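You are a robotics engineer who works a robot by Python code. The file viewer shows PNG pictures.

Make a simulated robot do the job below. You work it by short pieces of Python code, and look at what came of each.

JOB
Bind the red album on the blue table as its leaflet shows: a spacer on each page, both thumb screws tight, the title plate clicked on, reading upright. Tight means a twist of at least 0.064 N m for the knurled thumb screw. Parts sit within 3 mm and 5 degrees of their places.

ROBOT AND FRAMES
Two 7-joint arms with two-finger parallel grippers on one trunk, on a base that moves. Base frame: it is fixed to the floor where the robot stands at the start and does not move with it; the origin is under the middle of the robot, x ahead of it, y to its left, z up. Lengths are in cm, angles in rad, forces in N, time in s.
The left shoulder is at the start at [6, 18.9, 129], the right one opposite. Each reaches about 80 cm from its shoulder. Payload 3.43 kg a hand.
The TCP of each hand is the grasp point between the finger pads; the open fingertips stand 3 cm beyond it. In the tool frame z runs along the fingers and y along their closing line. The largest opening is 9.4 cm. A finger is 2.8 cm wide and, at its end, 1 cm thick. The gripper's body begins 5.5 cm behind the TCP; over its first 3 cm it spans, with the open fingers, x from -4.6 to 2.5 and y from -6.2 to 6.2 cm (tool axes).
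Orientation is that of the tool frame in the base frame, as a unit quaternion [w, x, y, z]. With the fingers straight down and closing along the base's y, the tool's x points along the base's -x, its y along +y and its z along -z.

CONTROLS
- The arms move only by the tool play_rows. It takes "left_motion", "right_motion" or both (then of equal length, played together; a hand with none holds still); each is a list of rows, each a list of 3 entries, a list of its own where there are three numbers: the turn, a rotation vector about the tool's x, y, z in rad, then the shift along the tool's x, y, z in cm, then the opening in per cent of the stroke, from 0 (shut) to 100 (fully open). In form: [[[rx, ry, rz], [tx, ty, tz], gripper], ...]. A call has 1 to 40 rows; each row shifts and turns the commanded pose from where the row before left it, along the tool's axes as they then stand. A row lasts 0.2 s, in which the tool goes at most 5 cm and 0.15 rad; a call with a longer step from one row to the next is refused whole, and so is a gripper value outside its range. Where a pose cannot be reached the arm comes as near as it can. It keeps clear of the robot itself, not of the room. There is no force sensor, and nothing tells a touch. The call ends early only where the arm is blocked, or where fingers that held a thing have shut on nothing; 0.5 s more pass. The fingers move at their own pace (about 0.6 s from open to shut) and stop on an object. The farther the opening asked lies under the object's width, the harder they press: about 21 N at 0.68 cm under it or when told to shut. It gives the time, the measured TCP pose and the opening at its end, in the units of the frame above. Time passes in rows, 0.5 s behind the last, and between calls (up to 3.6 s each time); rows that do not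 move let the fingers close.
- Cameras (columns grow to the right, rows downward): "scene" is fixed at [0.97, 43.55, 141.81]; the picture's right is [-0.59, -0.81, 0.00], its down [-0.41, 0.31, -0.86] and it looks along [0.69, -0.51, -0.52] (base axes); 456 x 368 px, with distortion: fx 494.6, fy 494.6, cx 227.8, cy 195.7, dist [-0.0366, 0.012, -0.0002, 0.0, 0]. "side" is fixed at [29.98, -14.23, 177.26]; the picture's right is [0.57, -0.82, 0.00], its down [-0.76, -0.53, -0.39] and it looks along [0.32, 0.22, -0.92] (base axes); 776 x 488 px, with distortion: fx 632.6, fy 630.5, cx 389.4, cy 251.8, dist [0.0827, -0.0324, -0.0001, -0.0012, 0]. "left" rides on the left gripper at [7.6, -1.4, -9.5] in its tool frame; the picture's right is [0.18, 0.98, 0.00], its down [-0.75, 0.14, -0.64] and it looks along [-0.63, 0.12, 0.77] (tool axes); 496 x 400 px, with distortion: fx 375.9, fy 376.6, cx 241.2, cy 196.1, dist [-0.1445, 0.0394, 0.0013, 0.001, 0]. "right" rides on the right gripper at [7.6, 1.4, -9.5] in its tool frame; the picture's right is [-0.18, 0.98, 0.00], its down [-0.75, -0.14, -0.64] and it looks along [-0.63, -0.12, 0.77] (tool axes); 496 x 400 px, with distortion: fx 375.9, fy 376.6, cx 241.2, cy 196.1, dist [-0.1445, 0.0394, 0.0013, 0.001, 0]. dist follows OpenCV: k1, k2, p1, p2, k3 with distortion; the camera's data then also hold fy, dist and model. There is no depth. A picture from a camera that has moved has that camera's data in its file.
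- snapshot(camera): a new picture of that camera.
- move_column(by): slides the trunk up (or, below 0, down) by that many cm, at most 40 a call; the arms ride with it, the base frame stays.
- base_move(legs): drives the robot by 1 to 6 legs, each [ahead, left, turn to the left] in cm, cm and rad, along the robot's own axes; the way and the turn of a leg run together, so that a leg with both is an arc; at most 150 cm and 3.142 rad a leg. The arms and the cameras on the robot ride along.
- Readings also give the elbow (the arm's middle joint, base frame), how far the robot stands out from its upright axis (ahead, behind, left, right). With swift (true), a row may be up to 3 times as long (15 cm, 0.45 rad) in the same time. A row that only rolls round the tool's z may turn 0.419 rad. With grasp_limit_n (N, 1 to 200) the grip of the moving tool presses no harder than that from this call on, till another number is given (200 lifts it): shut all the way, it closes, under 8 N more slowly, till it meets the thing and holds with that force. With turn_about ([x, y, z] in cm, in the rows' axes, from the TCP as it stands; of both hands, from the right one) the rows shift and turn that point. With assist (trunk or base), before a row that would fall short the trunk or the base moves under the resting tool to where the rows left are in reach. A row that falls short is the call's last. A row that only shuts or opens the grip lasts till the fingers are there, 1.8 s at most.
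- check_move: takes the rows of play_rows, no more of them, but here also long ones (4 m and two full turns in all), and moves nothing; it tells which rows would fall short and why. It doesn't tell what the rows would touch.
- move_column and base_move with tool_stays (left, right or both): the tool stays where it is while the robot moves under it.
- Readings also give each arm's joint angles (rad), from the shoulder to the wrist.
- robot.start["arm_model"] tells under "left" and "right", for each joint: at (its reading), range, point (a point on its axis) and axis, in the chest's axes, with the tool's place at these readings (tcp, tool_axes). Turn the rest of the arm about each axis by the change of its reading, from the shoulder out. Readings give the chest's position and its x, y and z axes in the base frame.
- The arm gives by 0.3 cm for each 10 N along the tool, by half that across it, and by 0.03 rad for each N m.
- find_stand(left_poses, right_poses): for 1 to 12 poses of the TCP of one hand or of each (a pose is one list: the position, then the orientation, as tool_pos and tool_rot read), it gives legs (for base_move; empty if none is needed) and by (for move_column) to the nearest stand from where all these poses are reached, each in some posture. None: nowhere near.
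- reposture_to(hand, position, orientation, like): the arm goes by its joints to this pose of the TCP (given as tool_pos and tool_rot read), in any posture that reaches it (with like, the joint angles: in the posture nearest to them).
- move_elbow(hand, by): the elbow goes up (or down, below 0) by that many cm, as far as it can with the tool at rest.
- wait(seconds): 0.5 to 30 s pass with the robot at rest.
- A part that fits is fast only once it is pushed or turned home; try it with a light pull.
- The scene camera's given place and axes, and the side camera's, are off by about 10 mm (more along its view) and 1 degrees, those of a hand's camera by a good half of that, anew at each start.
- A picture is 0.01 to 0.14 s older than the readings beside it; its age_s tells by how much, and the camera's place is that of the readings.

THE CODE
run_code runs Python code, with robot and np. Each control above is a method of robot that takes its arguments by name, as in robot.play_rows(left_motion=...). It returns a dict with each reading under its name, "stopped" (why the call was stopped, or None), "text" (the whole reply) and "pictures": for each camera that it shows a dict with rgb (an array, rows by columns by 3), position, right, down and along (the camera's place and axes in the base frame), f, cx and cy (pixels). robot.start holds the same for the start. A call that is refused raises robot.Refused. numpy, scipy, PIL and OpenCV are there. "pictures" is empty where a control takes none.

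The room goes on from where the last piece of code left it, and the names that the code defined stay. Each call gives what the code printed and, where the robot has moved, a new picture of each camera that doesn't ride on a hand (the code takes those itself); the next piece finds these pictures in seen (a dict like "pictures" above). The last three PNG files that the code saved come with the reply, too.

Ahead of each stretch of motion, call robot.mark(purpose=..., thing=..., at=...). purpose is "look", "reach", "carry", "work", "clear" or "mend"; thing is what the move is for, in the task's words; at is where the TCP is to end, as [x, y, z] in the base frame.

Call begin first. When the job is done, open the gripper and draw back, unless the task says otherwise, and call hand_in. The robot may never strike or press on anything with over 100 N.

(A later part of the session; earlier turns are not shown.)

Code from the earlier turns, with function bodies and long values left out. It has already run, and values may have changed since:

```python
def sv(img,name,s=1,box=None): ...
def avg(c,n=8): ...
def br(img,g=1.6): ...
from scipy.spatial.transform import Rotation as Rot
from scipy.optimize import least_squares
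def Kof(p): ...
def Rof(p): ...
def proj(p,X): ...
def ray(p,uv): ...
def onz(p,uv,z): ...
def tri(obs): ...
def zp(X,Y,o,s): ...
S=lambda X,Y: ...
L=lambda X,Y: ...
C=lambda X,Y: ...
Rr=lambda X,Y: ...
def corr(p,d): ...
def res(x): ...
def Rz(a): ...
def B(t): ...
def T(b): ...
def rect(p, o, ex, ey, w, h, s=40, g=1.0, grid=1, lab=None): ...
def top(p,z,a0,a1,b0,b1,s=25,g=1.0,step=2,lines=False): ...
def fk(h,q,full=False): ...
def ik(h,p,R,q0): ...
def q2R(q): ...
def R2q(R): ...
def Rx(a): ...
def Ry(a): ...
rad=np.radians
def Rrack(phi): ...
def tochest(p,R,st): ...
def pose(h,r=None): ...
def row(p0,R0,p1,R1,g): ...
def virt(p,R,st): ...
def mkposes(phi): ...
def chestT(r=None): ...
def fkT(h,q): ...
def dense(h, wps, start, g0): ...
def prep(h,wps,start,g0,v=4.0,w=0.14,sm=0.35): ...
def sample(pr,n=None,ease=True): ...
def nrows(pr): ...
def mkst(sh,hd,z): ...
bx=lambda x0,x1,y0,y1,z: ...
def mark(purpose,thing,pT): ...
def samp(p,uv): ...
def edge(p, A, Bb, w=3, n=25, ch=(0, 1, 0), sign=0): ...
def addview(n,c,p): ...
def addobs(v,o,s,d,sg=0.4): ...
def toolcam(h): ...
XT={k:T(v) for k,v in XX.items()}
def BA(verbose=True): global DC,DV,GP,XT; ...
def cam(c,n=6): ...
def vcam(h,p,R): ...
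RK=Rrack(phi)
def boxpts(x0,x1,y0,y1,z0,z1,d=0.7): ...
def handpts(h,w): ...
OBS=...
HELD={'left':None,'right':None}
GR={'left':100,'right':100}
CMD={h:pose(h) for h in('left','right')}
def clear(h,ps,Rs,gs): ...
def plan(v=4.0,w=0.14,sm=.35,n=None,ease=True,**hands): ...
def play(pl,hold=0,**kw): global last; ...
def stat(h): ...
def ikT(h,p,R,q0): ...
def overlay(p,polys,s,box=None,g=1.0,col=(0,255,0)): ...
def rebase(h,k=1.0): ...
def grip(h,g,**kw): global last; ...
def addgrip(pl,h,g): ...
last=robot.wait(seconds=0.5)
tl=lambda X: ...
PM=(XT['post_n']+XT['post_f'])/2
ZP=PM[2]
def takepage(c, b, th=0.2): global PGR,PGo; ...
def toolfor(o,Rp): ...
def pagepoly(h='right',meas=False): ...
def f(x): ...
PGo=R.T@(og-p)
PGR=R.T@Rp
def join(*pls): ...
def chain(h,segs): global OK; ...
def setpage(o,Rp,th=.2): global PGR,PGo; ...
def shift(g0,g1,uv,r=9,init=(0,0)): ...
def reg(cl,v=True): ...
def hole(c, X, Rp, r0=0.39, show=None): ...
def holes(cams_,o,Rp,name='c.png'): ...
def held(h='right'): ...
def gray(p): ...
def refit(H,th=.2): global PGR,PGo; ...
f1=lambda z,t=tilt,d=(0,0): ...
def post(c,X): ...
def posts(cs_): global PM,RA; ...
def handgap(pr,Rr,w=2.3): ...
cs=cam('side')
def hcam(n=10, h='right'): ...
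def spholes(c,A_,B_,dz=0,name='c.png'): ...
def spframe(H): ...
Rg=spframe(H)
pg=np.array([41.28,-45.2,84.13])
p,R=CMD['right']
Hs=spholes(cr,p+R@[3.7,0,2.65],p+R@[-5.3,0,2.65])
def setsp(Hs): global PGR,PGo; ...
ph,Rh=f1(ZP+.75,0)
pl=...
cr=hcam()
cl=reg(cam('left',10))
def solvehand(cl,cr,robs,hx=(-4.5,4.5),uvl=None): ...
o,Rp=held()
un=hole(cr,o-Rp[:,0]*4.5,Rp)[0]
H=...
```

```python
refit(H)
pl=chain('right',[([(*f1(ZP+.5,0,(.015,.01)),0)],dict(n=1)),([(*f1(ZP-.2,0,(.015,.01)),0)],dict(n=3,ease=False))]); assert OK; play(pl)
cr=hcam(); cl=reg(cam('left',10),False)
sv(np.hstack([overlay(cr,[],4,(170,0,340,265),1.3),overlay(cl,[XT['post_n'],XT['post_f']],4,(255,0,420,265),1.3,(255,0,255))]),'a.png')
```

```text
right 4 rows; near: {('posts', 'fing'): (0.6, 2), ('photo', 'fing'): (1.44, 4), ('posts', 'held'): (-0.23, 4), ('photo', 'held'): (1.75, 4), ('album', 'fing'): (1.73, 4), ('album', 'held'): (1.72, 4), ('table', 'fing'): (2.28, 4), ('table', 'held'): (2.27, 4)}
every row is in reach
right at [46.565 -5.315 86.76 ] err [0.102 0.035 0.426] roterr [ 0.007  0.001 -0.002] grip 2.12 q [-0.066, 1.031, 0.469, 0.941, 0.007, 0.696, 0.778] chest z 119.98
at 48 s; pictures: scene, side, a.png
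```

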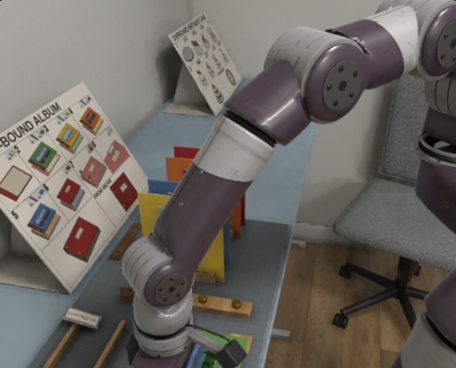

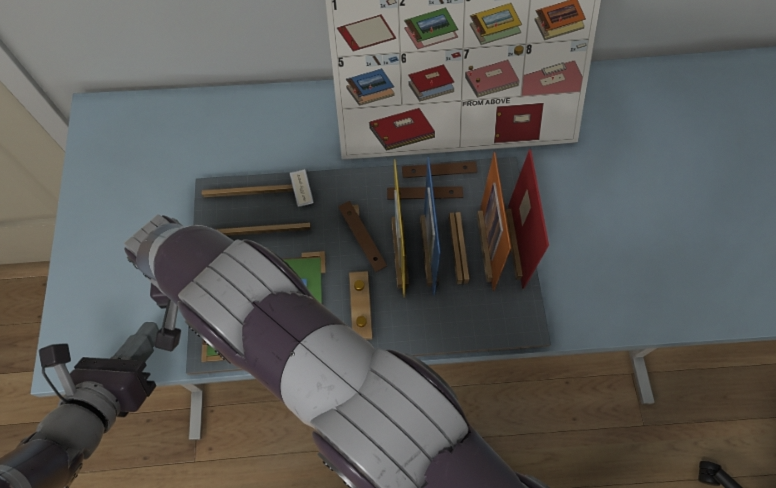

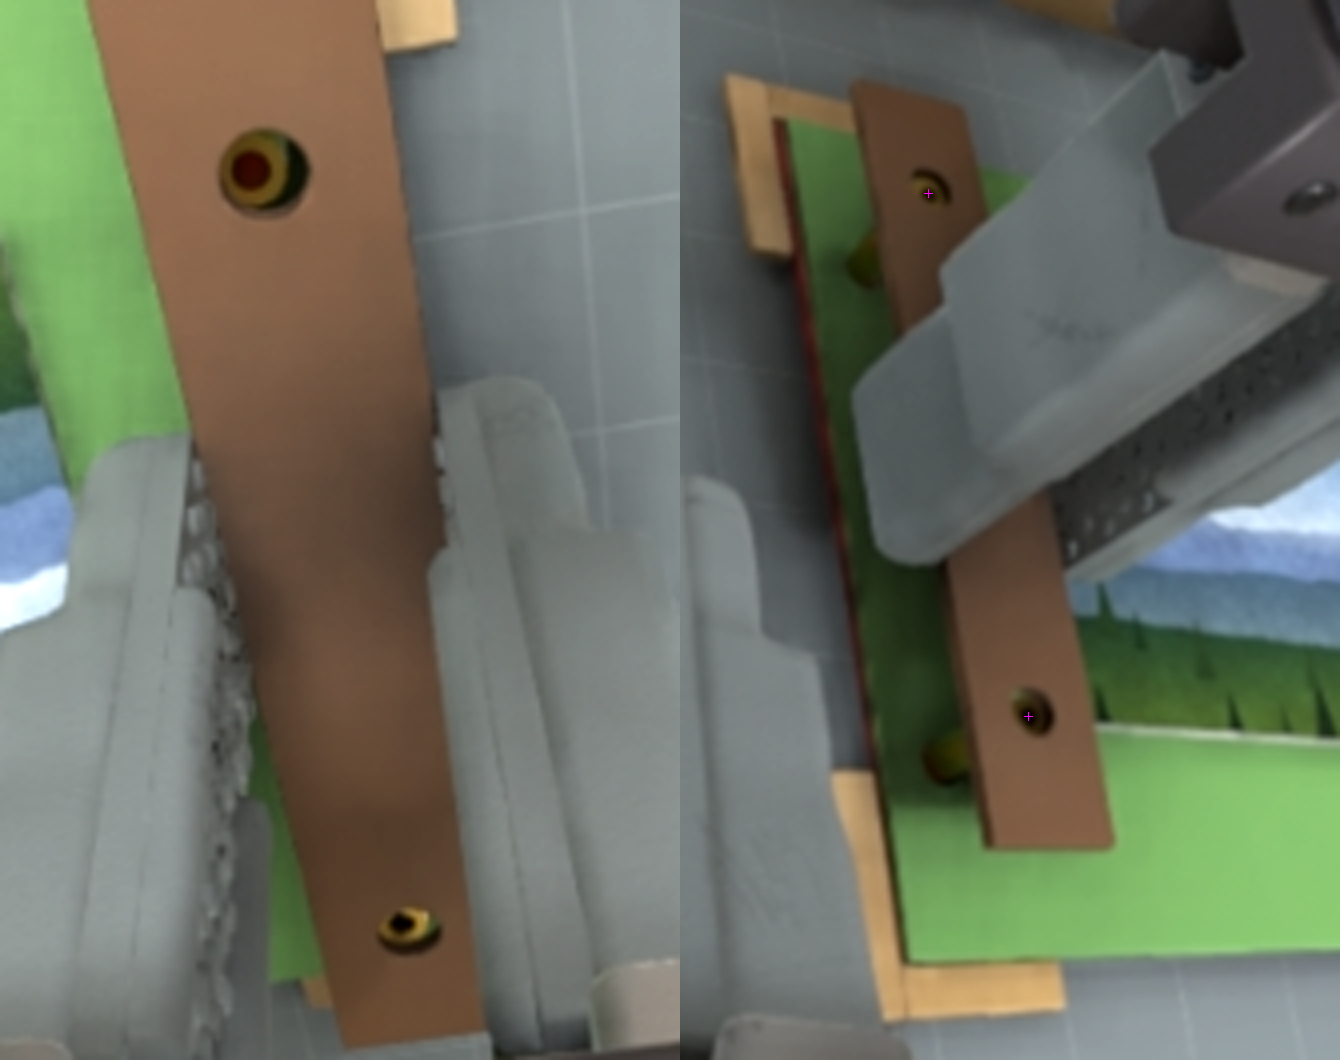

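```python
d=(.0,-.13)
pl=chain('right',[([(*f1(ZP+.3,0,(0,-.05)),0)],dict(n=1)),([(*f1(ZP+.3,0,d),0)],dict(n=1)),([(*f1(ZP-.15,0,d),0)],dict(n=3,ease=False))]); assert OK; play(pl)
cr=hcam(); cl=reg(cam('left',10),False)
sv(np.hstack([overlay(cr,[],4,(170,0,340,265),1.3),overlay(cl,[XT['post_n'],XT['post_f']],4,(255,0,420,265),1.3,(255,0,255))]),'a.png')
```

```text
right 5 rows; near: {('posts', 'fing'): (0.46, 3), ('album', 'fing'): (1.78, 5), ('photo', 'fing'): (1.48, 5), ('posts', 'held'): (-0.18, 1), ('album', 'held'): (1.77, 5), ('photo', 'held'): (1.71, 5), ('table', 'fing'): (2.33, 5), ('table', 'held'): (2.32, 5)}
every row is in reach
right at [46.412 -5.281 86.4  ] err [-0.036  0.21   0.016] roterr [ 0.006 -0.007  0.001] grip 2.12 q [-0.066, 1.021, 0.482, 0.955, 0.002, 0.674, 0.778] chest z 119.96
at 50 s; pictures: scene, side, a.png
```

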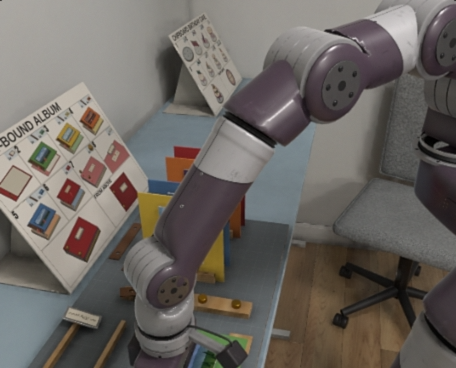

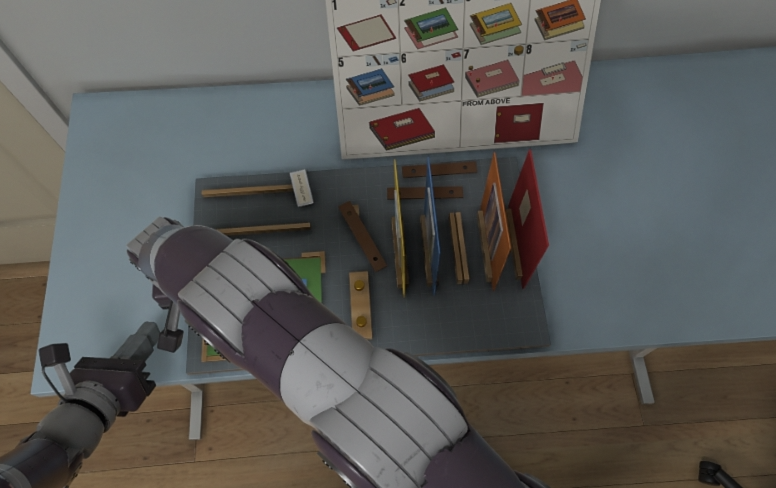

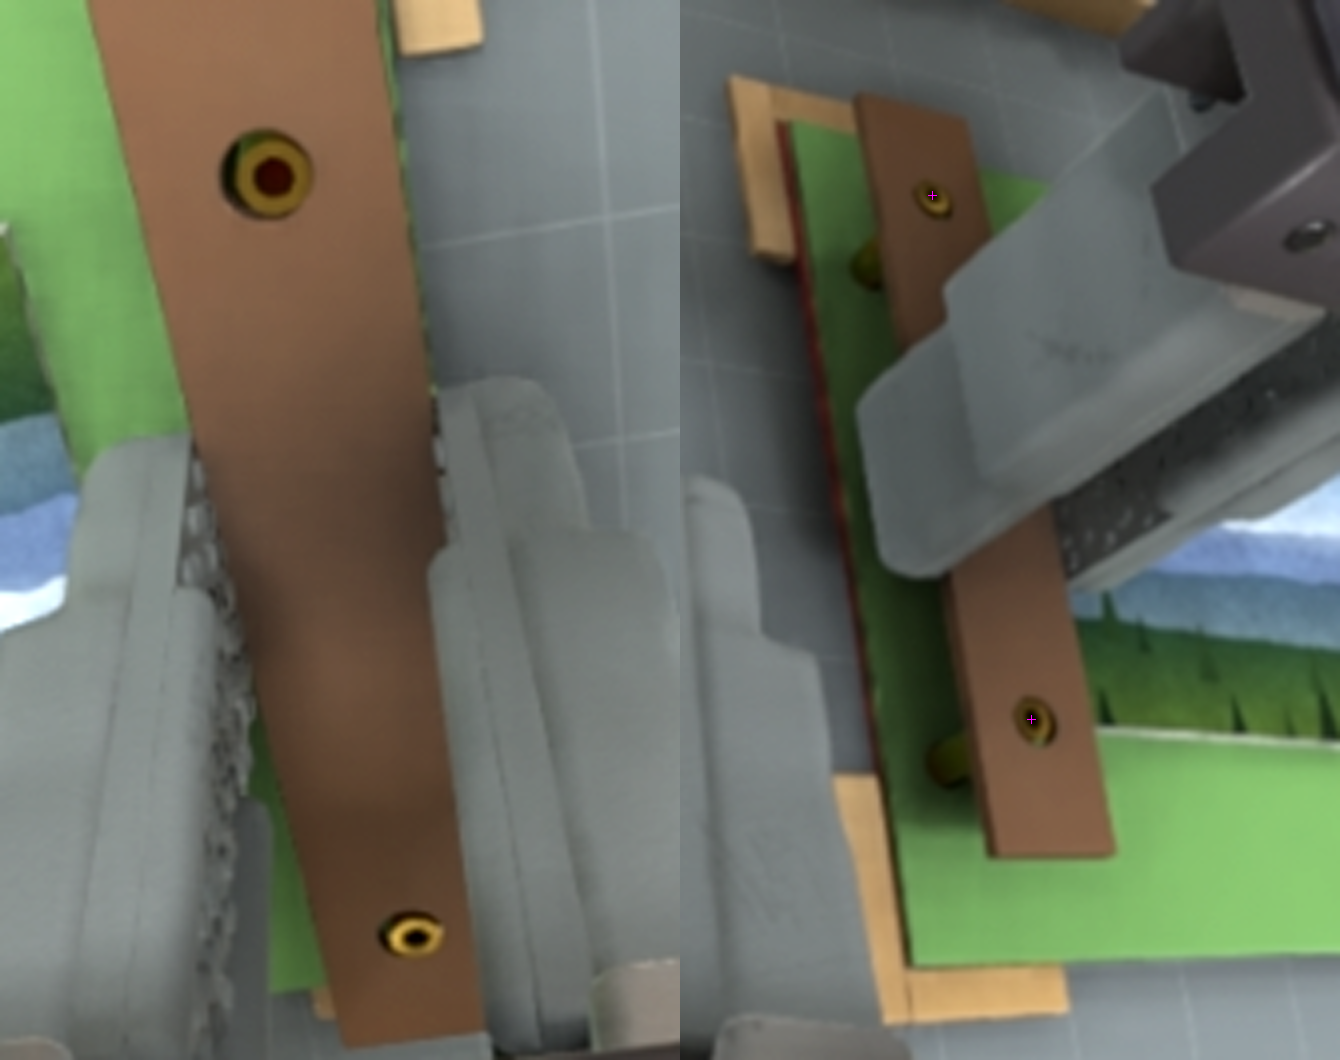

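```python
d=(.02,-.05); p1,R1=f1(81.88,0,d)
pl=chain('right',[([(*f1(ZP-.5,0,d),0),(p1,R1,0)],dict(n=5,ease=False,sm=0))]); assert OK; mark('carry','spacer',p1); play(pl)
cl=reg(cam('left',6),False); i1=overlay(cl,[],4,(255,0,420,265),1.3)
HELD['right']=None; mark('clear','spacer',p1+[0,0,3.5])
grip('right',29)
pl=chain('right',[([(p1+[0,0,3.5],R1,29)],dict(n=3))]); assert OK; play(pl)
cr=hcam(); cl=reg(cam('left',10),False); posts([cl])
sv(np.hstack([i1,overlay(cl,[XT['post_n'],XT['post_f']],4,(255,0,420,265),1.3,(255,0,255))]),'a.png'); sv(overlay(cr,[XT['post_n'],XT['post_f']],2.5,None,1.3,(255,0,255)),'b.png')
```

```text
right 5 rows; near: {('table', 'fing'): (0.64, 5), ('posts', 'fing'): (0.5, 1), ('album', 'fing'): (0.09, 5), ('photo', 'fing'): (0.02, 5), ('table', 'held'): (0.63, 5), ('posts', 'held'): (-0.17, 2), ('album', 'held'): (0.08, 5), ('photo', 'held'): (0.95, 5)}
every row is in reach
right at [46.434 -5.506 84.71 ] err [-0.034 -0.096  0.017] roterr [ 0.006 -0.003  0.004] grip 2.12 q [-0.066, 1.077, 0.473, 0.918, 0.003, 0.667, 0.775] chest z 119.96
None
right at [46.424 -5.471 84.7  ] err [-0.044 -0.061  0.007] roterr [ 0.004 -0.     0.004] grip 2.7 q [-0.066, 1.079, 0.471, 0.916, 0.003, 0.67, 0.777] chest z 119.96
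right 3 rows; near: {('table', 'fing'): (1.12, 1), ('posts', 'fing'): (0.84, 1), ('album', 'fing'): (0.57, 1), ('photo', 'fing'): (0.27, 1)}
every row is in reach
right at [46.463 -5.219 88.17 ] err [-0.005  0.192 -0.023] roterr [ 0.006 -0.003  0.004] grip 2.71 q [-0.068, 0.981, 0.476, 0.977, 0.003, 0.7, 0.778] chest z 119.96
post_n [42.852 -5.3   83.72 ] [array([42.842, -5.33 , 83.72 ])]
post_f [51.867 -5.317 83.722] [array([51.847, -5.327, 83.722])]
at 53 s; pictures: scene, side, a.png, b.png
```

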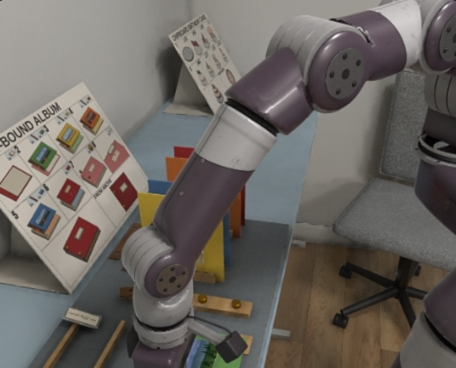

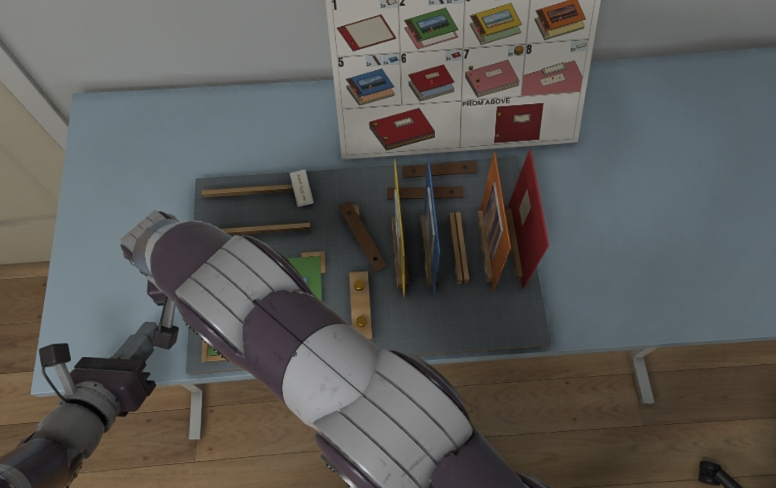

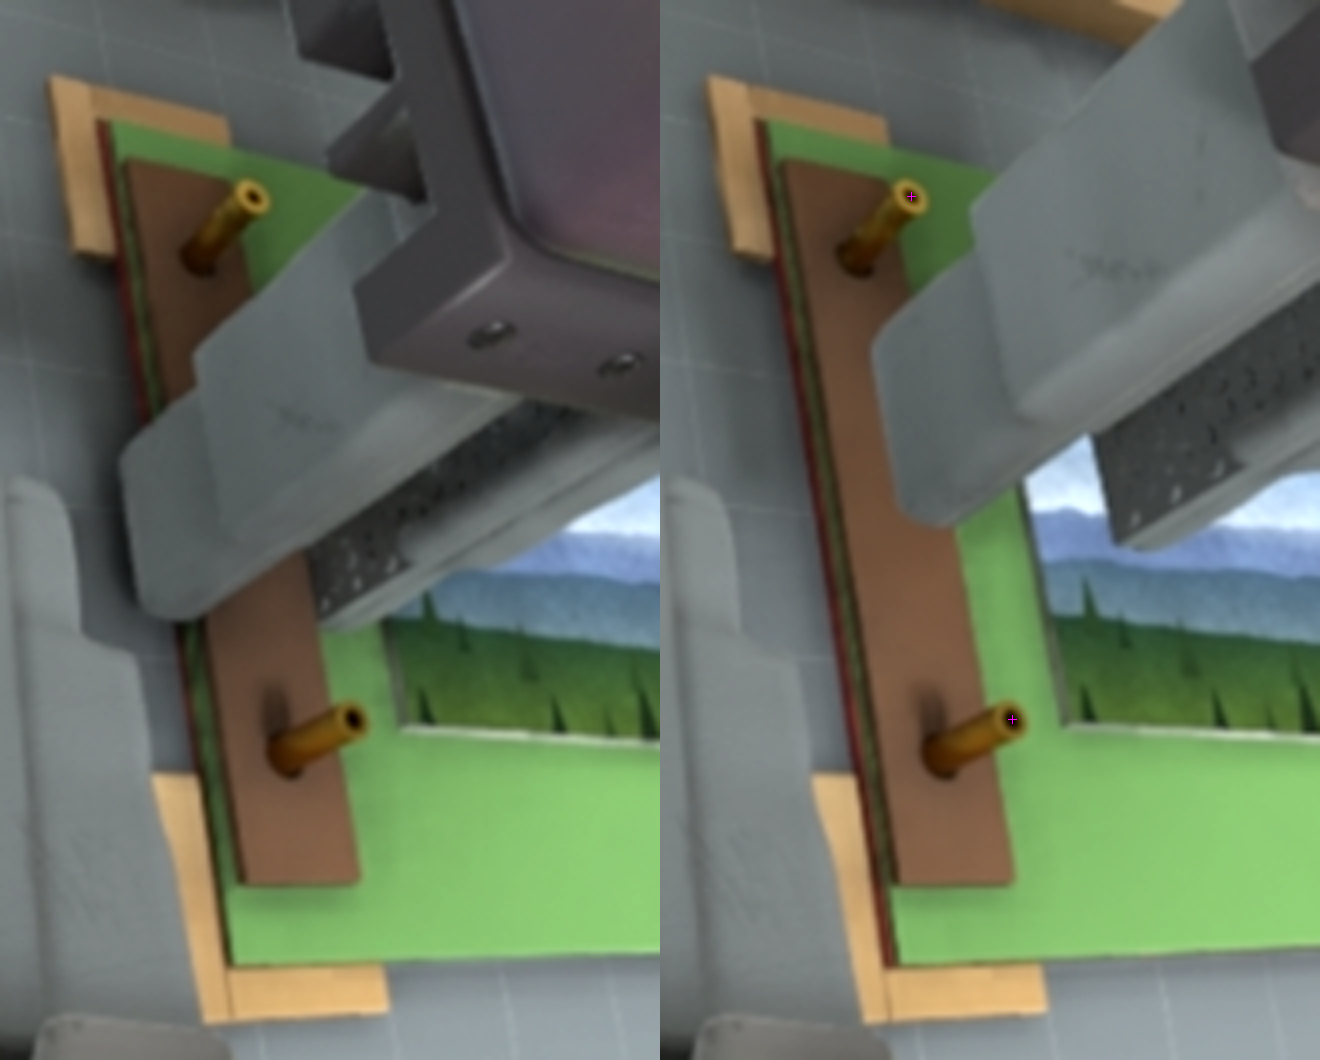

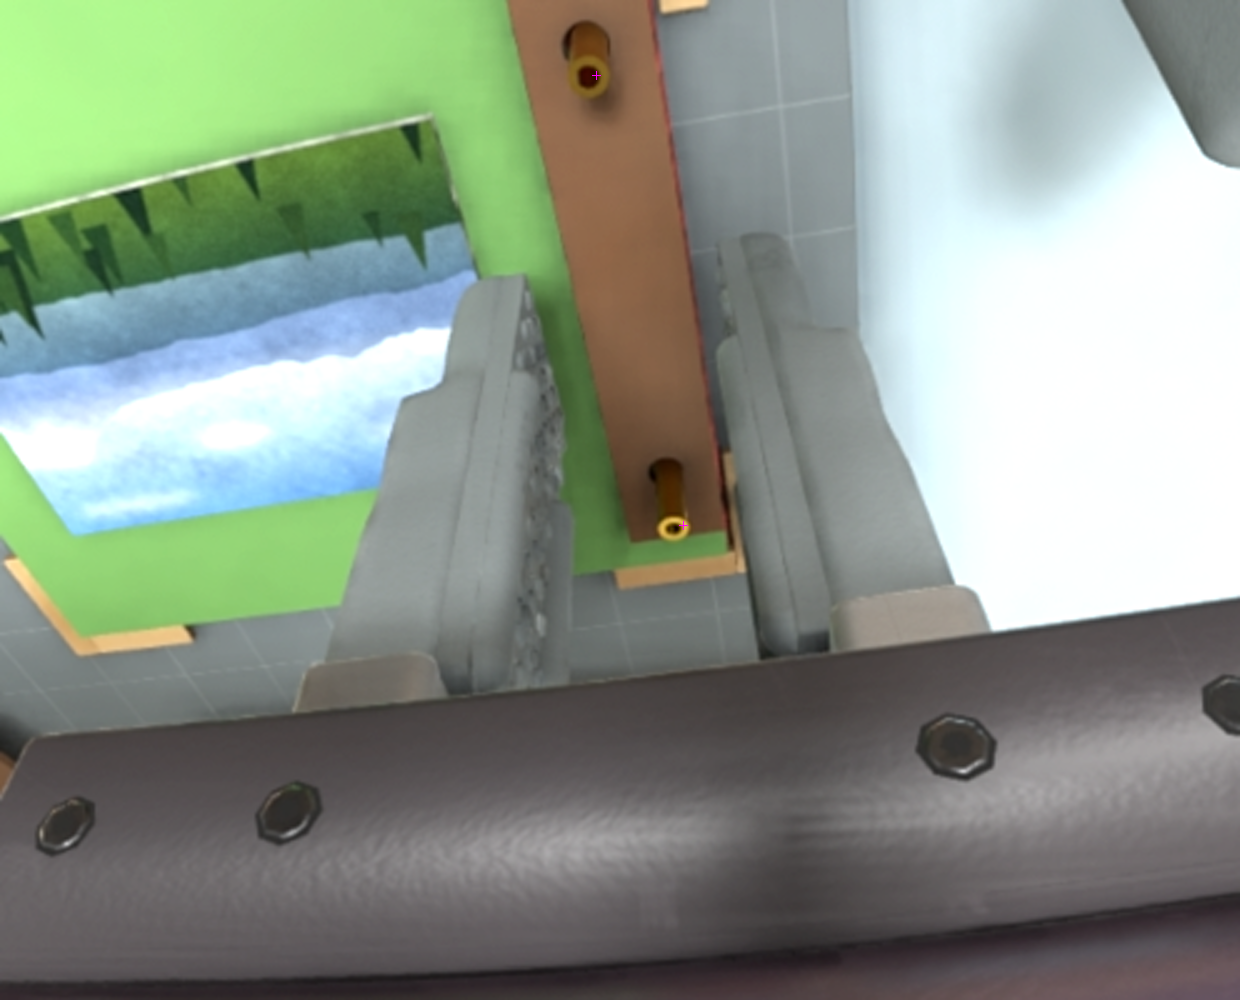

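```python
def gapcheck(pl): 
    g=min(handgap(p,R) for p,R in zip(*pl['right'][1:]) if p[1]>-25); print('gap to left hand',g); return g
pg=np.array([45.6,-34.92,97.3]); p0,R0=CMD['right']
pl=chain('right',[([(p0+[0,-3,1.5],R0,29),(pg-RK[:,2]*4+[0,0,.3],RK,26,'o')],dict(sm=.6)),([(pg,RK,24)],dict(n=3))]); gapcheck(pl); assert OK
mark('reach','yellow page',pg); play(pl)
cr=hcam(); cs=cam('side'); cs_free=cs
p,R=CMD['right']
sv(overlay(cr,[tl([[1.33,0,3],[1.33,0,-4]]),[XT['y_tf'],XT['y_tn'],XT['y_tn']*.6+.4*XT['y_bn']],XT['b_tn']],5,(100,0,360,230),1.5,(255,0,255)),'a.png')
```

```text
right 16 rows; near: {('posts', 'fing'): (1.85, 1), ('y', 'fing'): (0.46, 16), ('b', 'fing'): (1.63, 16)}
right hand would fall short: row 12, 13 (row 12: the arm would meet the robot's body; short by 1.6 cm and 0.105 rad; another posture of the arm reaches the last pose; with assist the robot looks for a place from which the rows are in reach)
gap to left hand 2.835150682669383
Traceback (most recent call last):
  File "code44", line 5, in <module>
    pl=chain('right',[([(p0+[0,-3,1.5],R0,29),(pg-RK[:,2]*4+[0,0,.3],RK,26,'o')],dict(sm=.6)),([(pg,RK,24)],dict(n=3))]); gapcheck(pl); assert OK
                                                                                                                                               ^^
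AssertionError
at 53 s; pictures: scene, side
```

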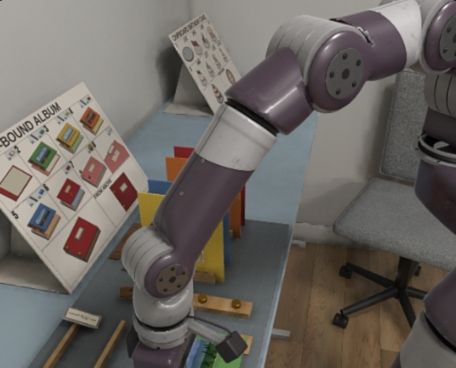

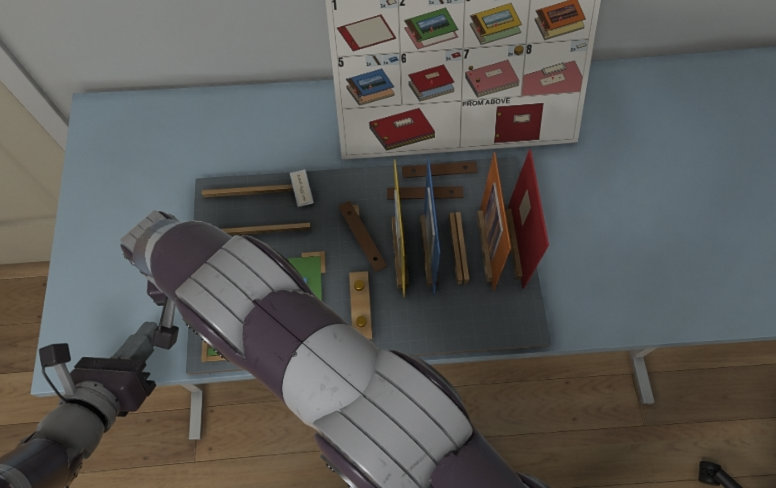

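```python
pl=chain('right',[([(p0+[0,-3,1.5],R0,29),(pg+[-.6,0,5.3],RK,26,'o')],dict(sm=.6)),([(pg,RK,24)],dict(n=4))]); gapcheck(pl); assert OK
print(clear('right',pl['right'][1][:-4],pl['right'][2][:-4],[26]*30))
```

```text
right 17 rows; near: {('posts', 'fing'): (1.87, 1), ('y', 'fing'): (0.09, 11), ('b', 'fing'): (1.63, 17)}
every row is in reach
gap to left hand 2.835150682669383
{('posts', 'fing'): (1.87, 1), ('y', 'fing'): (0.1, 11)}
at 53 s; pictures: scene, side
```

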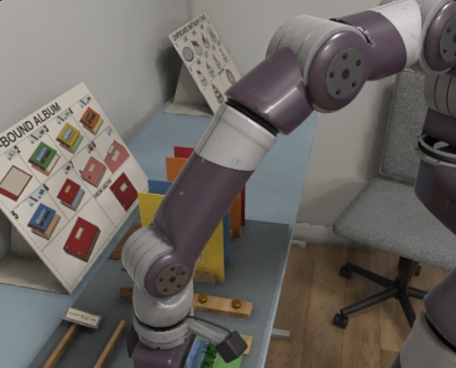

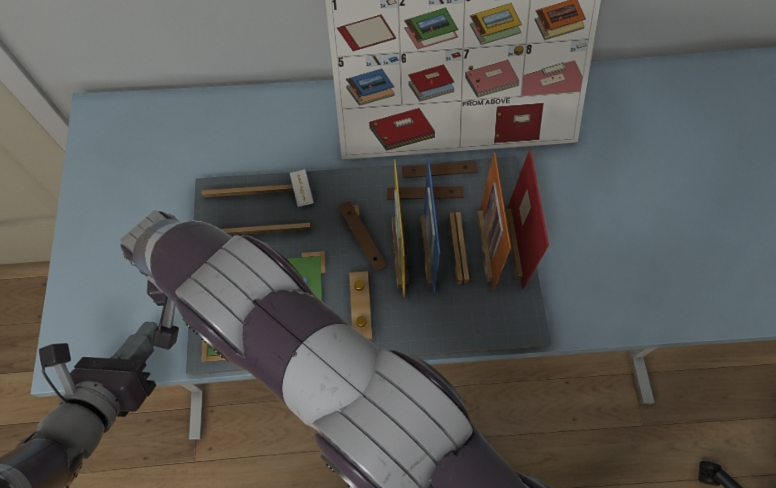

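```python
_dense=dense
def dense(h,wps,start,g0):
    Ps,Rs,Gs=_dense(h,wps,start,g0)
    for i,w in enumerate(wps):
        if len(w)>4: Ps[1+40*i:41+40*i]+=np.sin(np.pi*np.linspace(0,1,41)[1:]**(w[5] if len(w)>5 else 1))[:,None]*np.array(w[4],float)
    return Ps,Rs,Gs
pl=chain('right',[([(p0+[0,-3,1.5],R0,29),(pg+[-.6,0,5.3],RK,26,'o',[0,0,3.5],1.7)],dict(sm=.6)),([(pg,RK,24)],dict(n=4))]); gapcheck(pl); assert OK
c_=clear('right',pl['right'][1][:-4],pl['right'][2][:-4],[26]*30); print(c_); assert min(v[0] for v in c_.values())>1.3
mark('reach','yellow page',pg); play(pl)
cr=hcam(); cs=cam('side'); cs_free=cs
p,R=CMD['right']
sv(overlay(cr,[tl([[1.33,0,3],[1.33,0,-4]]),[XT['y_tf'],XT['y_tn'],XT['y_tn']*.6+.4*XT['y_bn']],XT['b_tn']],5,(100,0,360,230),1.5,(255,0,255)),'a.png')
```

```text
right 17 rows; near: {('posts', 'fing'): (1.87, 1), ('y', 'fing'): (0.46, 17), ('b', 'fing'): (1.63, 17)}
every row is in reach
gap to left hand 2.835150682669383
{('posts', 'fing'): (1.87, 1), ('y', 'fing'): (1.55, 11)}
STOP None time_s: 55.5
left_tool_pos: [29.52, 28.28, 88.21]
left_tool_rot: [-0.016, 0.826, 0.263, 0.499]
left_grip_width: 0.0
left_joint angles: [-0.204, 1.143, 0.449, 1.192, 2.077, 0.84, 0.635]
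left_elbow: [7.91, 10.34, 122.66]
right_tool_pos: [47.74, 13.84, 97.47]
right_tool_rot: [0.187, -0.301, 0.913, 0.203]
right_grip_width: 2.71
right_joint angles: [0.141, 0.157, 0.93, 1.754, 0.22, -0.267, 0.386]
right_elbow: [39.71, -7.05, 140.1]
right hand out of reach, approached as far as the arm can: row 6 (row 6: joint 2, 3 at its end (1 is at the shoulder); short by 1.6 cm and 0.07 rad)
right joints allow a turn about the tool's z of: [4.712, -3.491]
trunk travel left (down, up): [-77.2, 21.8]
robot x, y, heading: [14.5, -26.89, 1.392]
stands out: [59.6, 25.6, 26.6, 30.3]
chest position: [14.32, -26.65, 120.01]
chest axes: [[0.1747, 0.9846, -0.002], [-0.9846, 0.1747, 0.0005], [0.0009, 0.0019, 1.0]]
right at [ 45.709 -19.528  97.47 ] err [ 0.109 15.392  0.17 ] roterr [0.239 0.806 0.122] grip 2.71 q [0.141, 0.157, 0.93, 1.754, 0.22, -0.267, 0.386] chest z 120.01
at 55 s; pictures: scene, side, a.png
```

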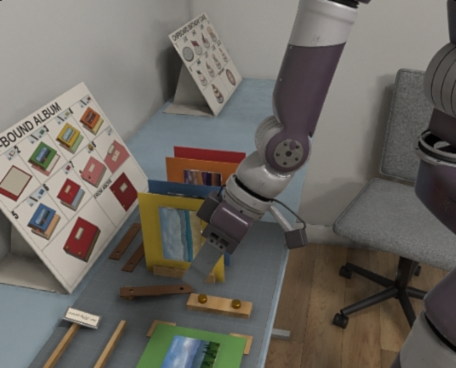

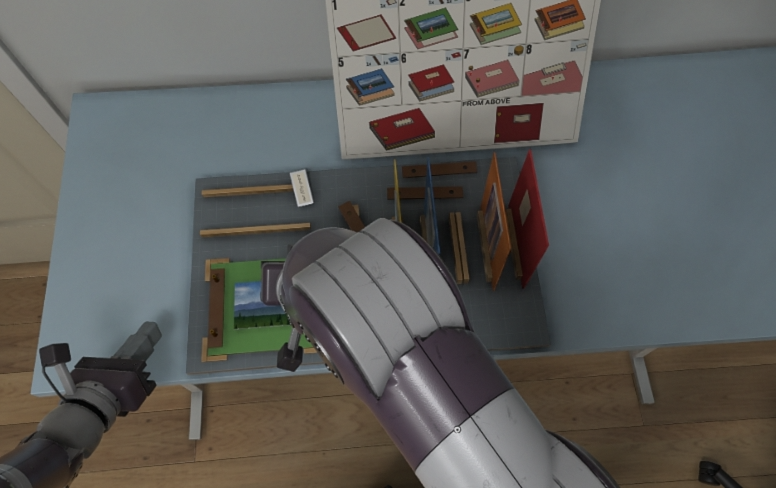

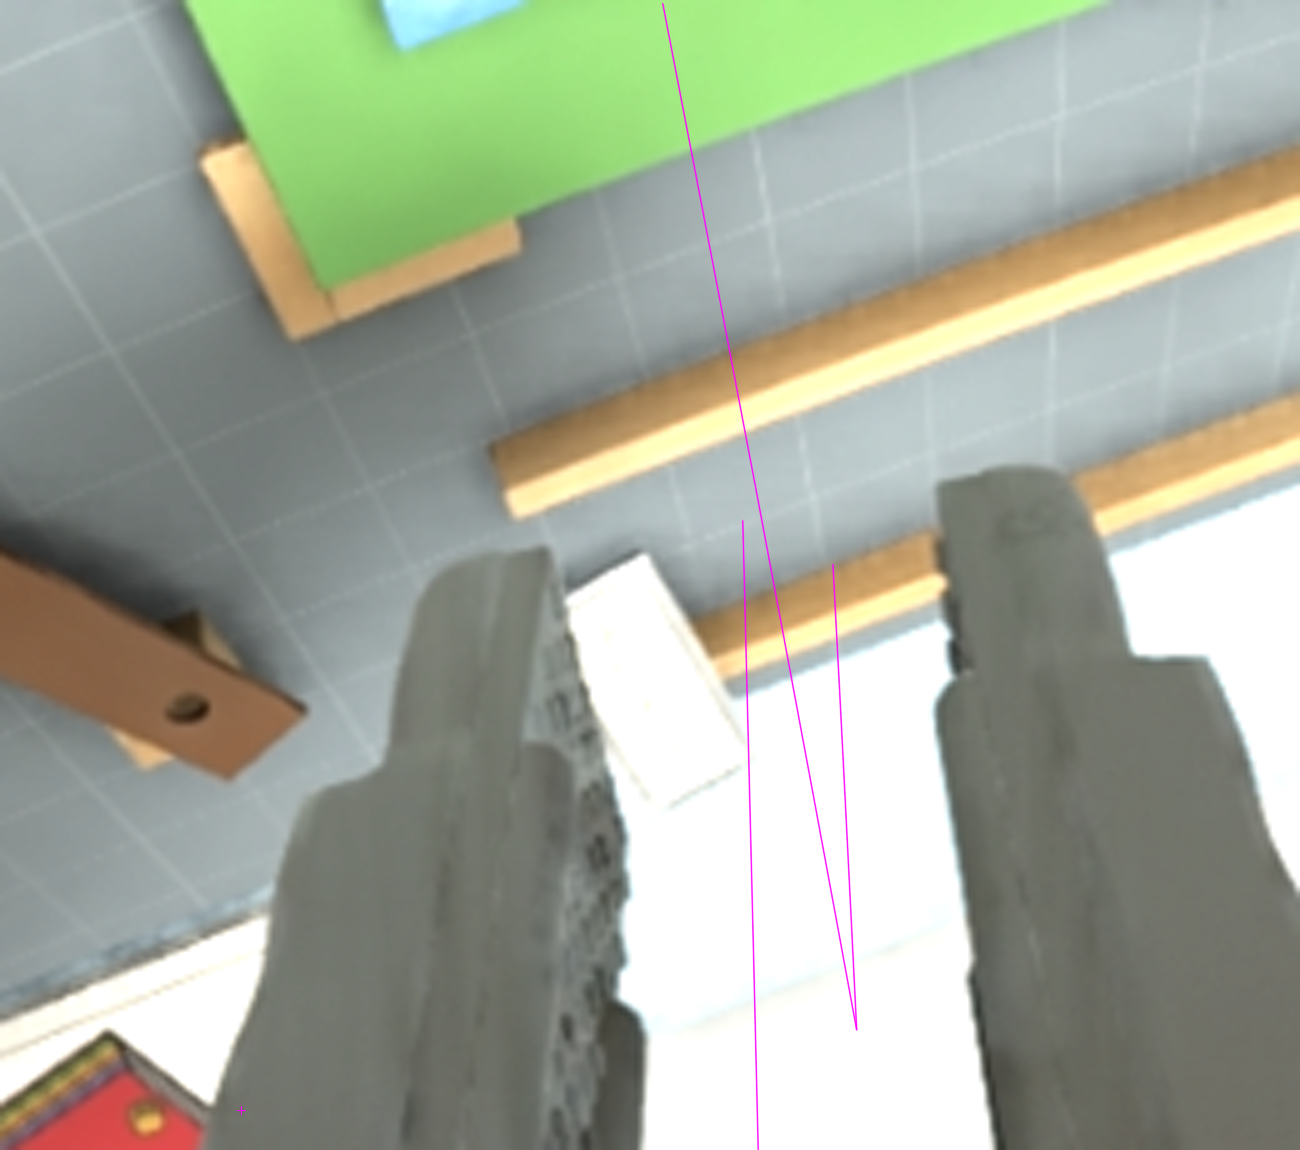

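```python
print(pl['right'][1][5:8],Rot.from_matrix(pose('right')[1]@pl['right'][2][6].T).as_rotvec())
cr_plate=cr['meas']
def play(pl,hold=0,**kw):
    global last
    last=robot.play_rows(**{h+'_motion':o[0]+[[[0,0,0],[0,0,0],o[0][-1][2]]]*hold for h,o in pl.items()},**kw)
    if last['stopped'] or 'short' in last['text']:
        print('STOP',last['stopped'],last['text'])
        for h in pl: CMD[h]=pose(h)
        raise RuntimeError('stopped')
    for h,(rows,p,R) in pl.items():
        CMD[h]=(p[-1],R[-1]); GR[h]=rows[-1][2]; stat(h)
CMD['right']=pose('right'); GR['right']=28
pl=chain('right',[([(pg+[-.6,0,5.3],RK,26,'o',[0,0,2.5],1.2)],dict(sm=.6,v=3,w=.11)),([(pg+[0,0,1.5],RK,26)],dict(n=3))]); assert OK
c_=clear('right',pl['right'][1][:-3],pl['right'][2][:-3],[26]*30); print(c_); assert min(v[0] for v in c_.values())>1.3
play(pl)
cr=hcam(); cs=cam('side'); cs_free=cs
p,R=CMD['right']
sv(overlay(cr,[tl([[1.33,0,3],[1.33,0,-4]]),[XT['y_tf'],XT['y_tn'],XT['y_tn']*.6+.4*XT['y_bn']],XT['b_tn']],5,(60,0,360,230),1.2,(255,0,255)),'a.png')
```

```text
[[ 45.906 -18.556  96.647]
 [ 45.765 -21.104  98.579]
 [ 45.629 -23.568 100.289]] [-0.007  0.059  0.01 ]
right 13 rows; near: {('y', 'fing'): (0.55, 12), ('b', 'fing'): (1.73, 13)}
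every row is in reach
{('y', 'fing'): (1.76, 8)}
right at [ 45.659 -35.33   98.96 ] err [ 0.059 -0.41   0.16 ] roterr [ 0.004  0.003 -0.003] grip 2.38 q [0.382, 0.206, 1.398, 1.791, 0.318, -1.548, 0.086] chest z 119.97
at 58 s; pictures: scene, side, a.png
```

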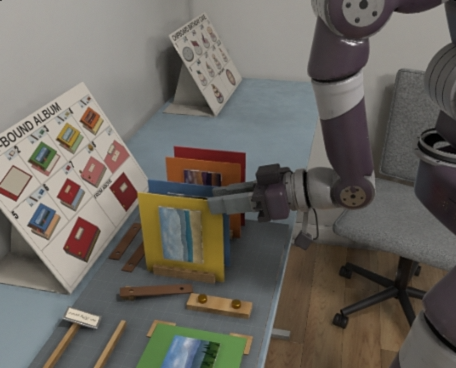

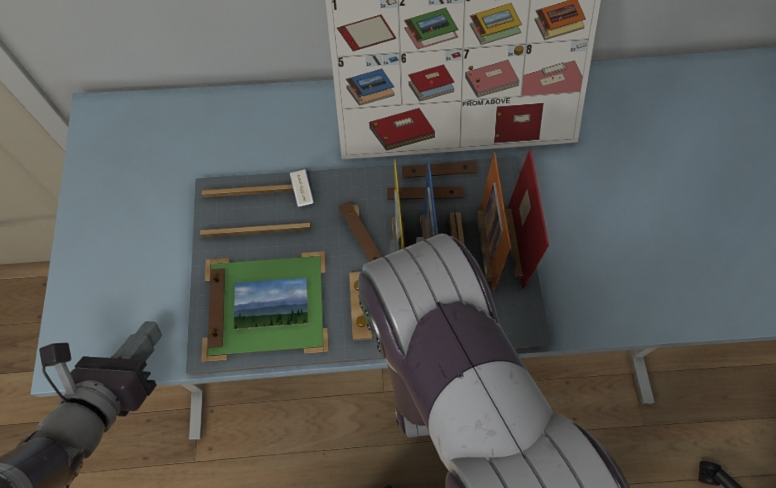

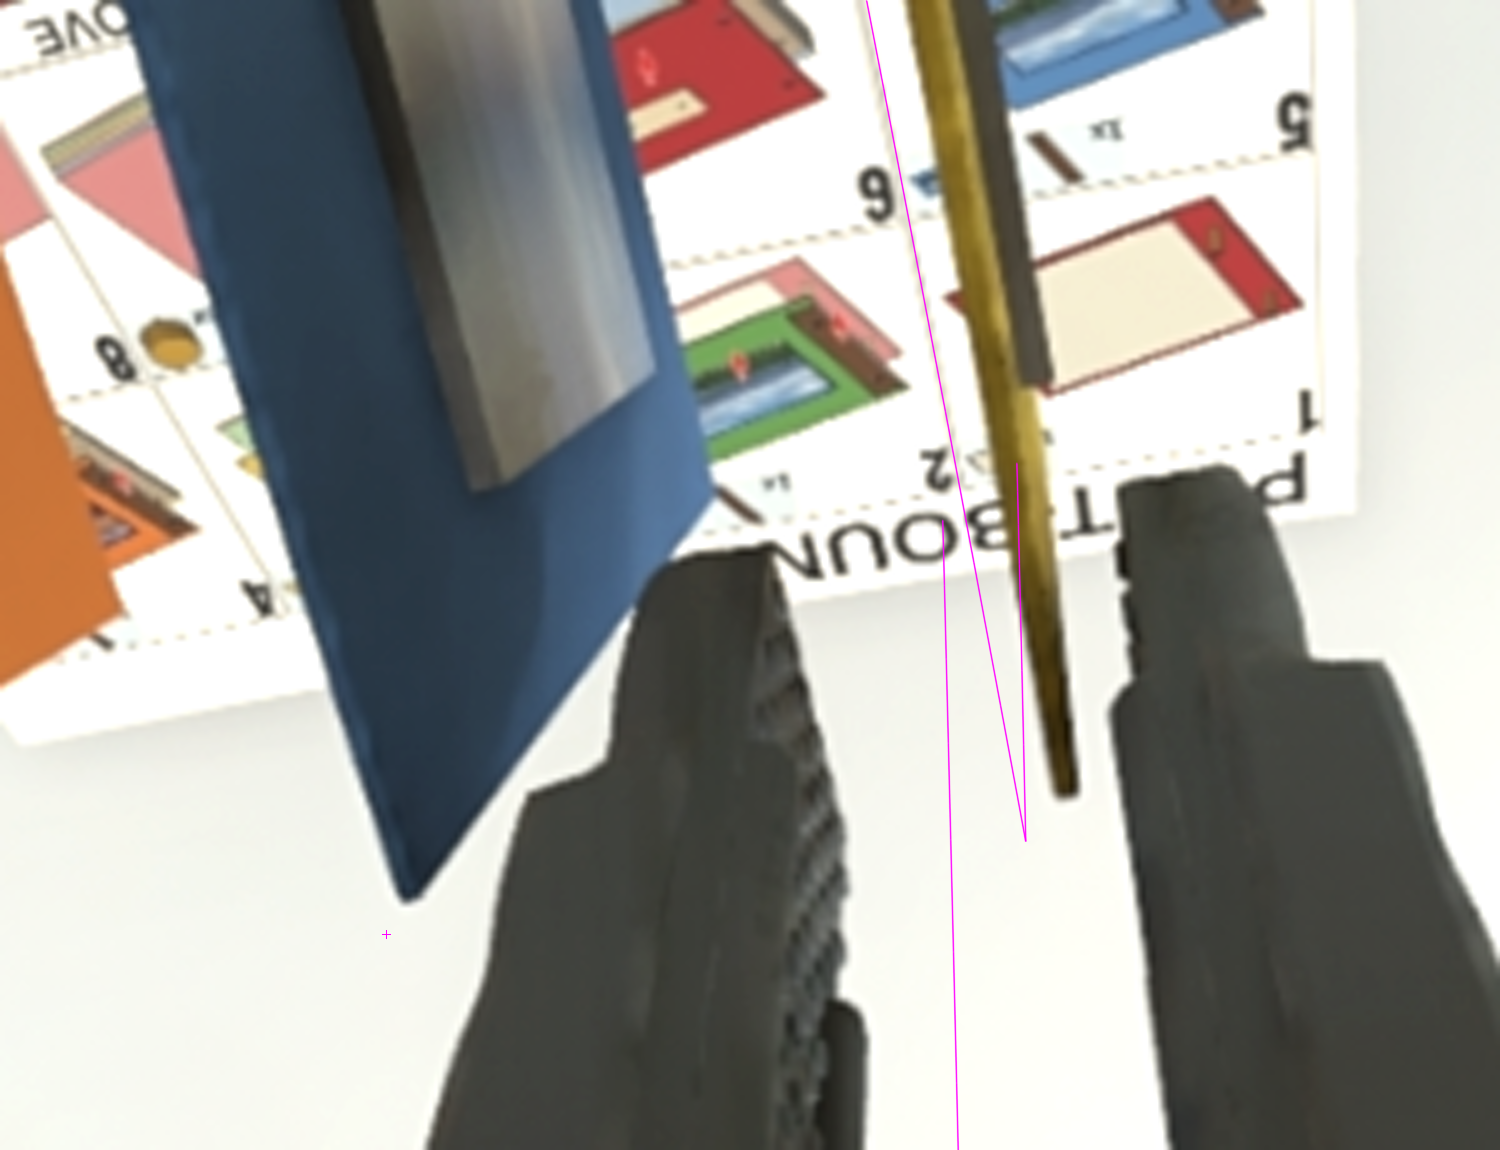

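```python
def locate(robs,apply=1.0,rot=.5):
    p,R=CMD['right']; pm,Rm=pose('right'); d0=.5*np.r_[pm-p,Rot.from_matrix(Rm@R.T).as_rotvec()]
    def f(d):
        v=vcam('right',p+d[:3],Rot.from_rotvec(d[3:]).as_matrix()@R)
        return np.concatenate([(d-d0)/[.2,.2,.2,.004,.004,.004]]+[(proj(v,B(X))[0]-uv)/sg for X,uv,sg in robs])
    s=least_squares(f,d0); print('true-cmd',s.x,'true',p+s.x[:3],s.fun[6:].round(1))
    if apply: CMD['right']=(p+apply*s.x[:3],Rot.from_rotvec(rot*s.x[3:]).as_matrix()@R)
    return s.x
Z=lambda x,y:zp(x,y,(60,0),5)
locate([(XT['y_tn'],Z(1066,799),.7),(XT['b_tn'],Z(408,903),.7),(XT['b_tf'],Z(715,495),.7),(XT['o_tf'],Z(123,615),.7)],.9,.8)
pl=chain('right',[([(pg,RK,26)],dict(n=2))]); assert OK; play(pl)
cr=hcam(); p,R=CMD['right']
sv(overlay(cr,[tl([[1.33,0,3],[1.33,0,-4]]),[XT['y_tf'],XT['y_tn'],XT['y_tn']*.6+.4*XT['y_bn']],XT['b_tn'],XT['b_tf']],5,(60,0,360,230),1.2,(255,0,255)),'a.png')
```

```text
true-cmd [ 0.133 -0.313  0.295  0.005  0.001 -0.006] true [ 45.733 -35.233  99.095] [-0.4  0.7  0.9 -0.9  0.2  0.5 -1.3  0. ]
right 2 rows; near: {('y', 'fing'): (0.33, 1), ('b', 'fing'): (1.48, 1)}
every row is in reach
right at [ 45.376 -34.839  97.23 ] err [-0.224  0.081 -0.07 ] roterr [-0.005  0.001  0.005] grip 2.38 q [0.361, 0.283, 1.429, 1.709, 0.332, -1.574, 0.089] chest z 119.97
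at 59 s; pictures: scene, side, a.png
```

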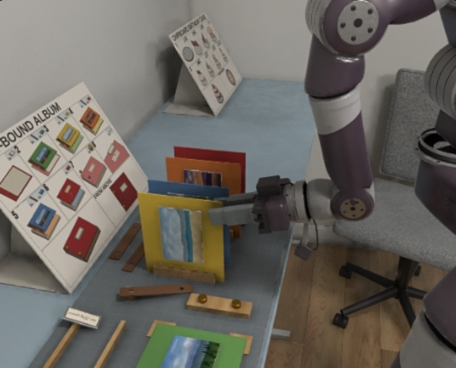

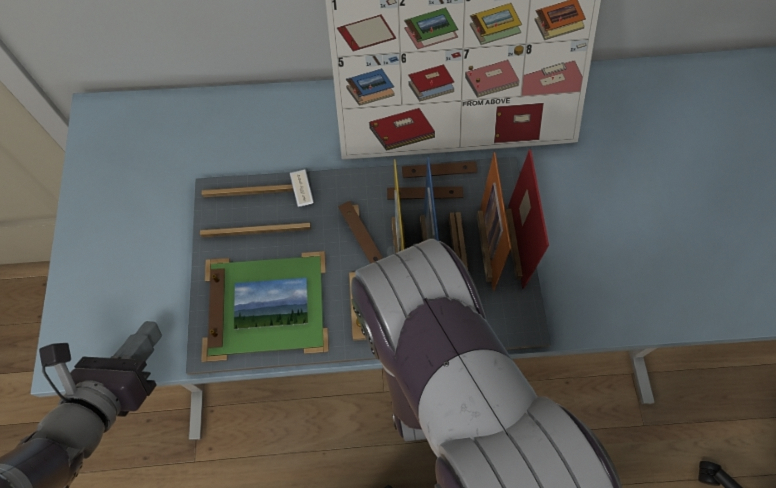

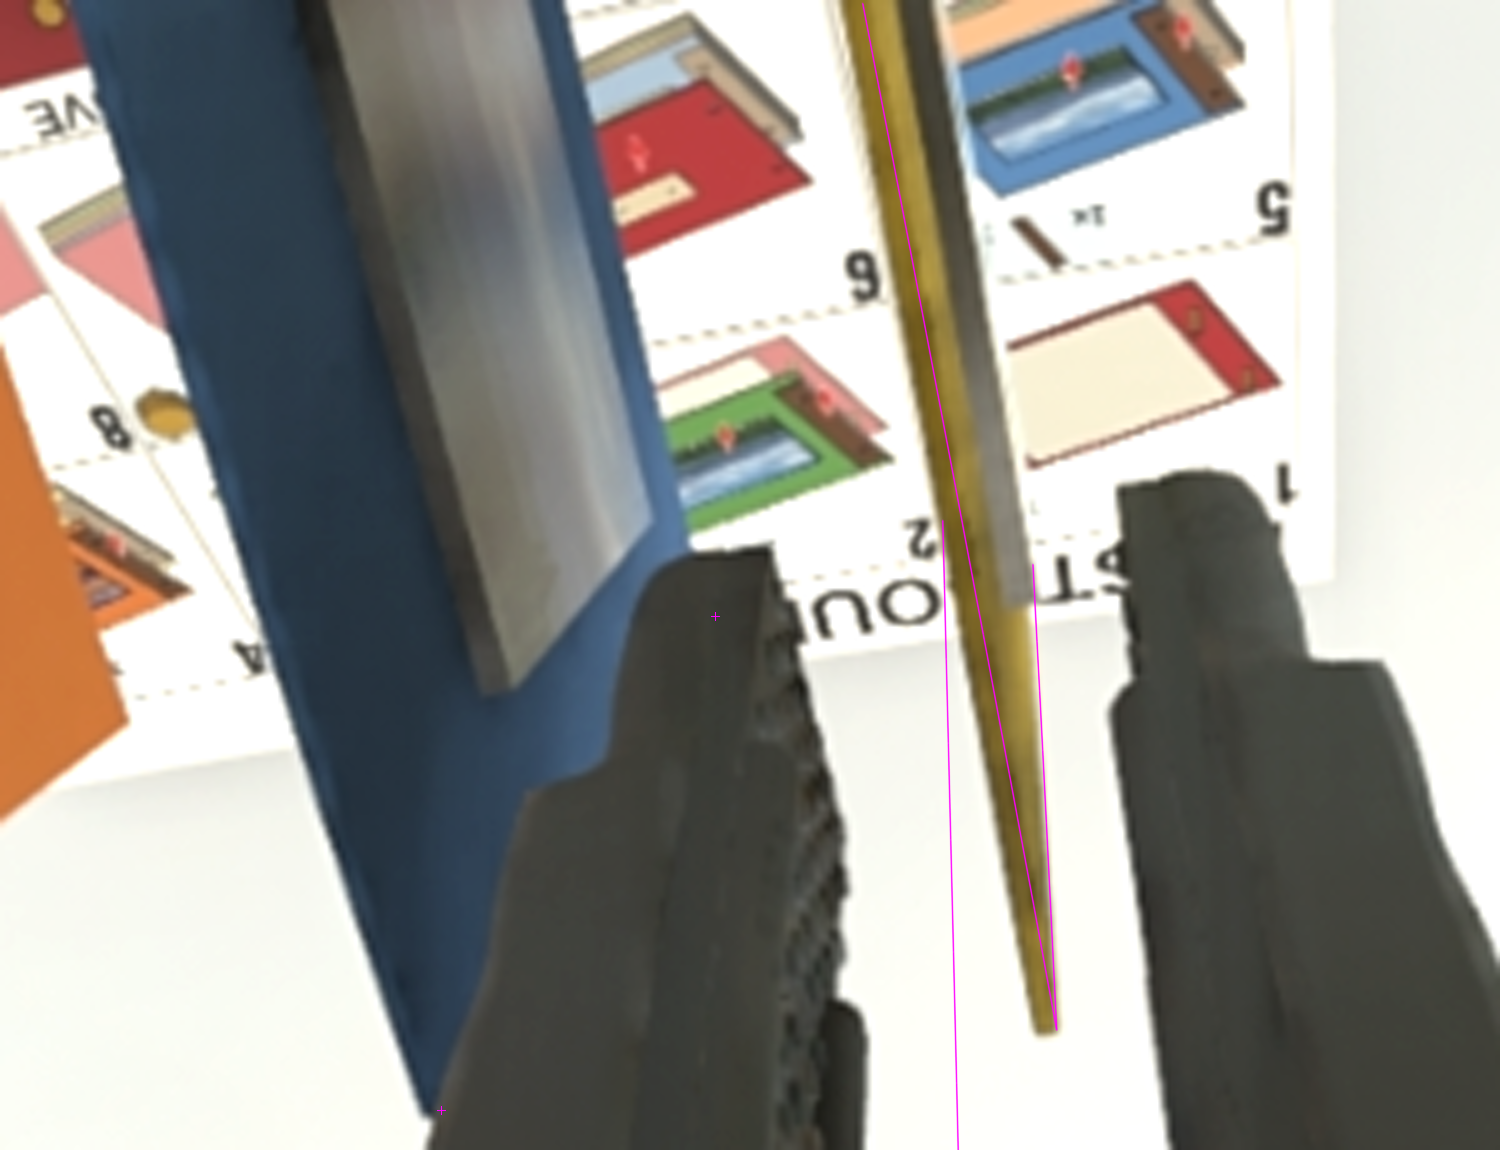

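```python
pg=pg+[0,-.1,0]
pl=chain('right',[([(pg,RK,20)],dict(n=1))]); assert OK; play(addgrip(pl,'right',0))
OBS.pop('y'); setpage([54.22,pg[1]+.1,82.25],Rx(-np.pi/2))
cr0=hcam(); cc0=cam('scene')
mark('carry','yellow page',[38.5,-20.3,83.7])
pl=chain('right',[([(pg+[0,0,1.0],RK,0)],dict(n=4,ease=False))]); assert OK; play(pl)
cc=cam('scene'); cr=hcam()
sv(overlay(cc,pagepoly(),7,(120,160,280,300),1.3,(255,0,255)),'a.png'); sv(np.hstack([overlay(c,[],4,(160,0,340,200),1.3) for c in(cr0,cr)]),'b.png')
```

```text
right 1 rows; near: {('y', 'fing'): (0.17, 1), ('b', 'fing'): (1.71, 1)}
every row is in reach
right at [ 45.556 -35.013  97.16 ] err [-0.044  0.007 -0.14 ] roterr [-0.003  0.003  0.006] grip 0.1 q [0.368, 0.281, 1.428, 1.71, 0.325, -1.573, 0.087] chest z 119.97
right 4 rows; near: {('table', 'held'): (0.17, 1), ('racks', 'held'): (-1.32, 4), ('sp1', 'held'): (2.12, 1)}
every row is in reach
right at [ 45.487 -35.034  98.08 ] err [-0.113 -0.014 -0.22 ] roterr [-0.001  0.005  0.004] grip 0.09 q [0.375, 0.239, 1.41, 1.756, 0.318, -1.555, 0.086] chest z 119.97
at 61 s; pictures: scene, side, a.png, b.png
```

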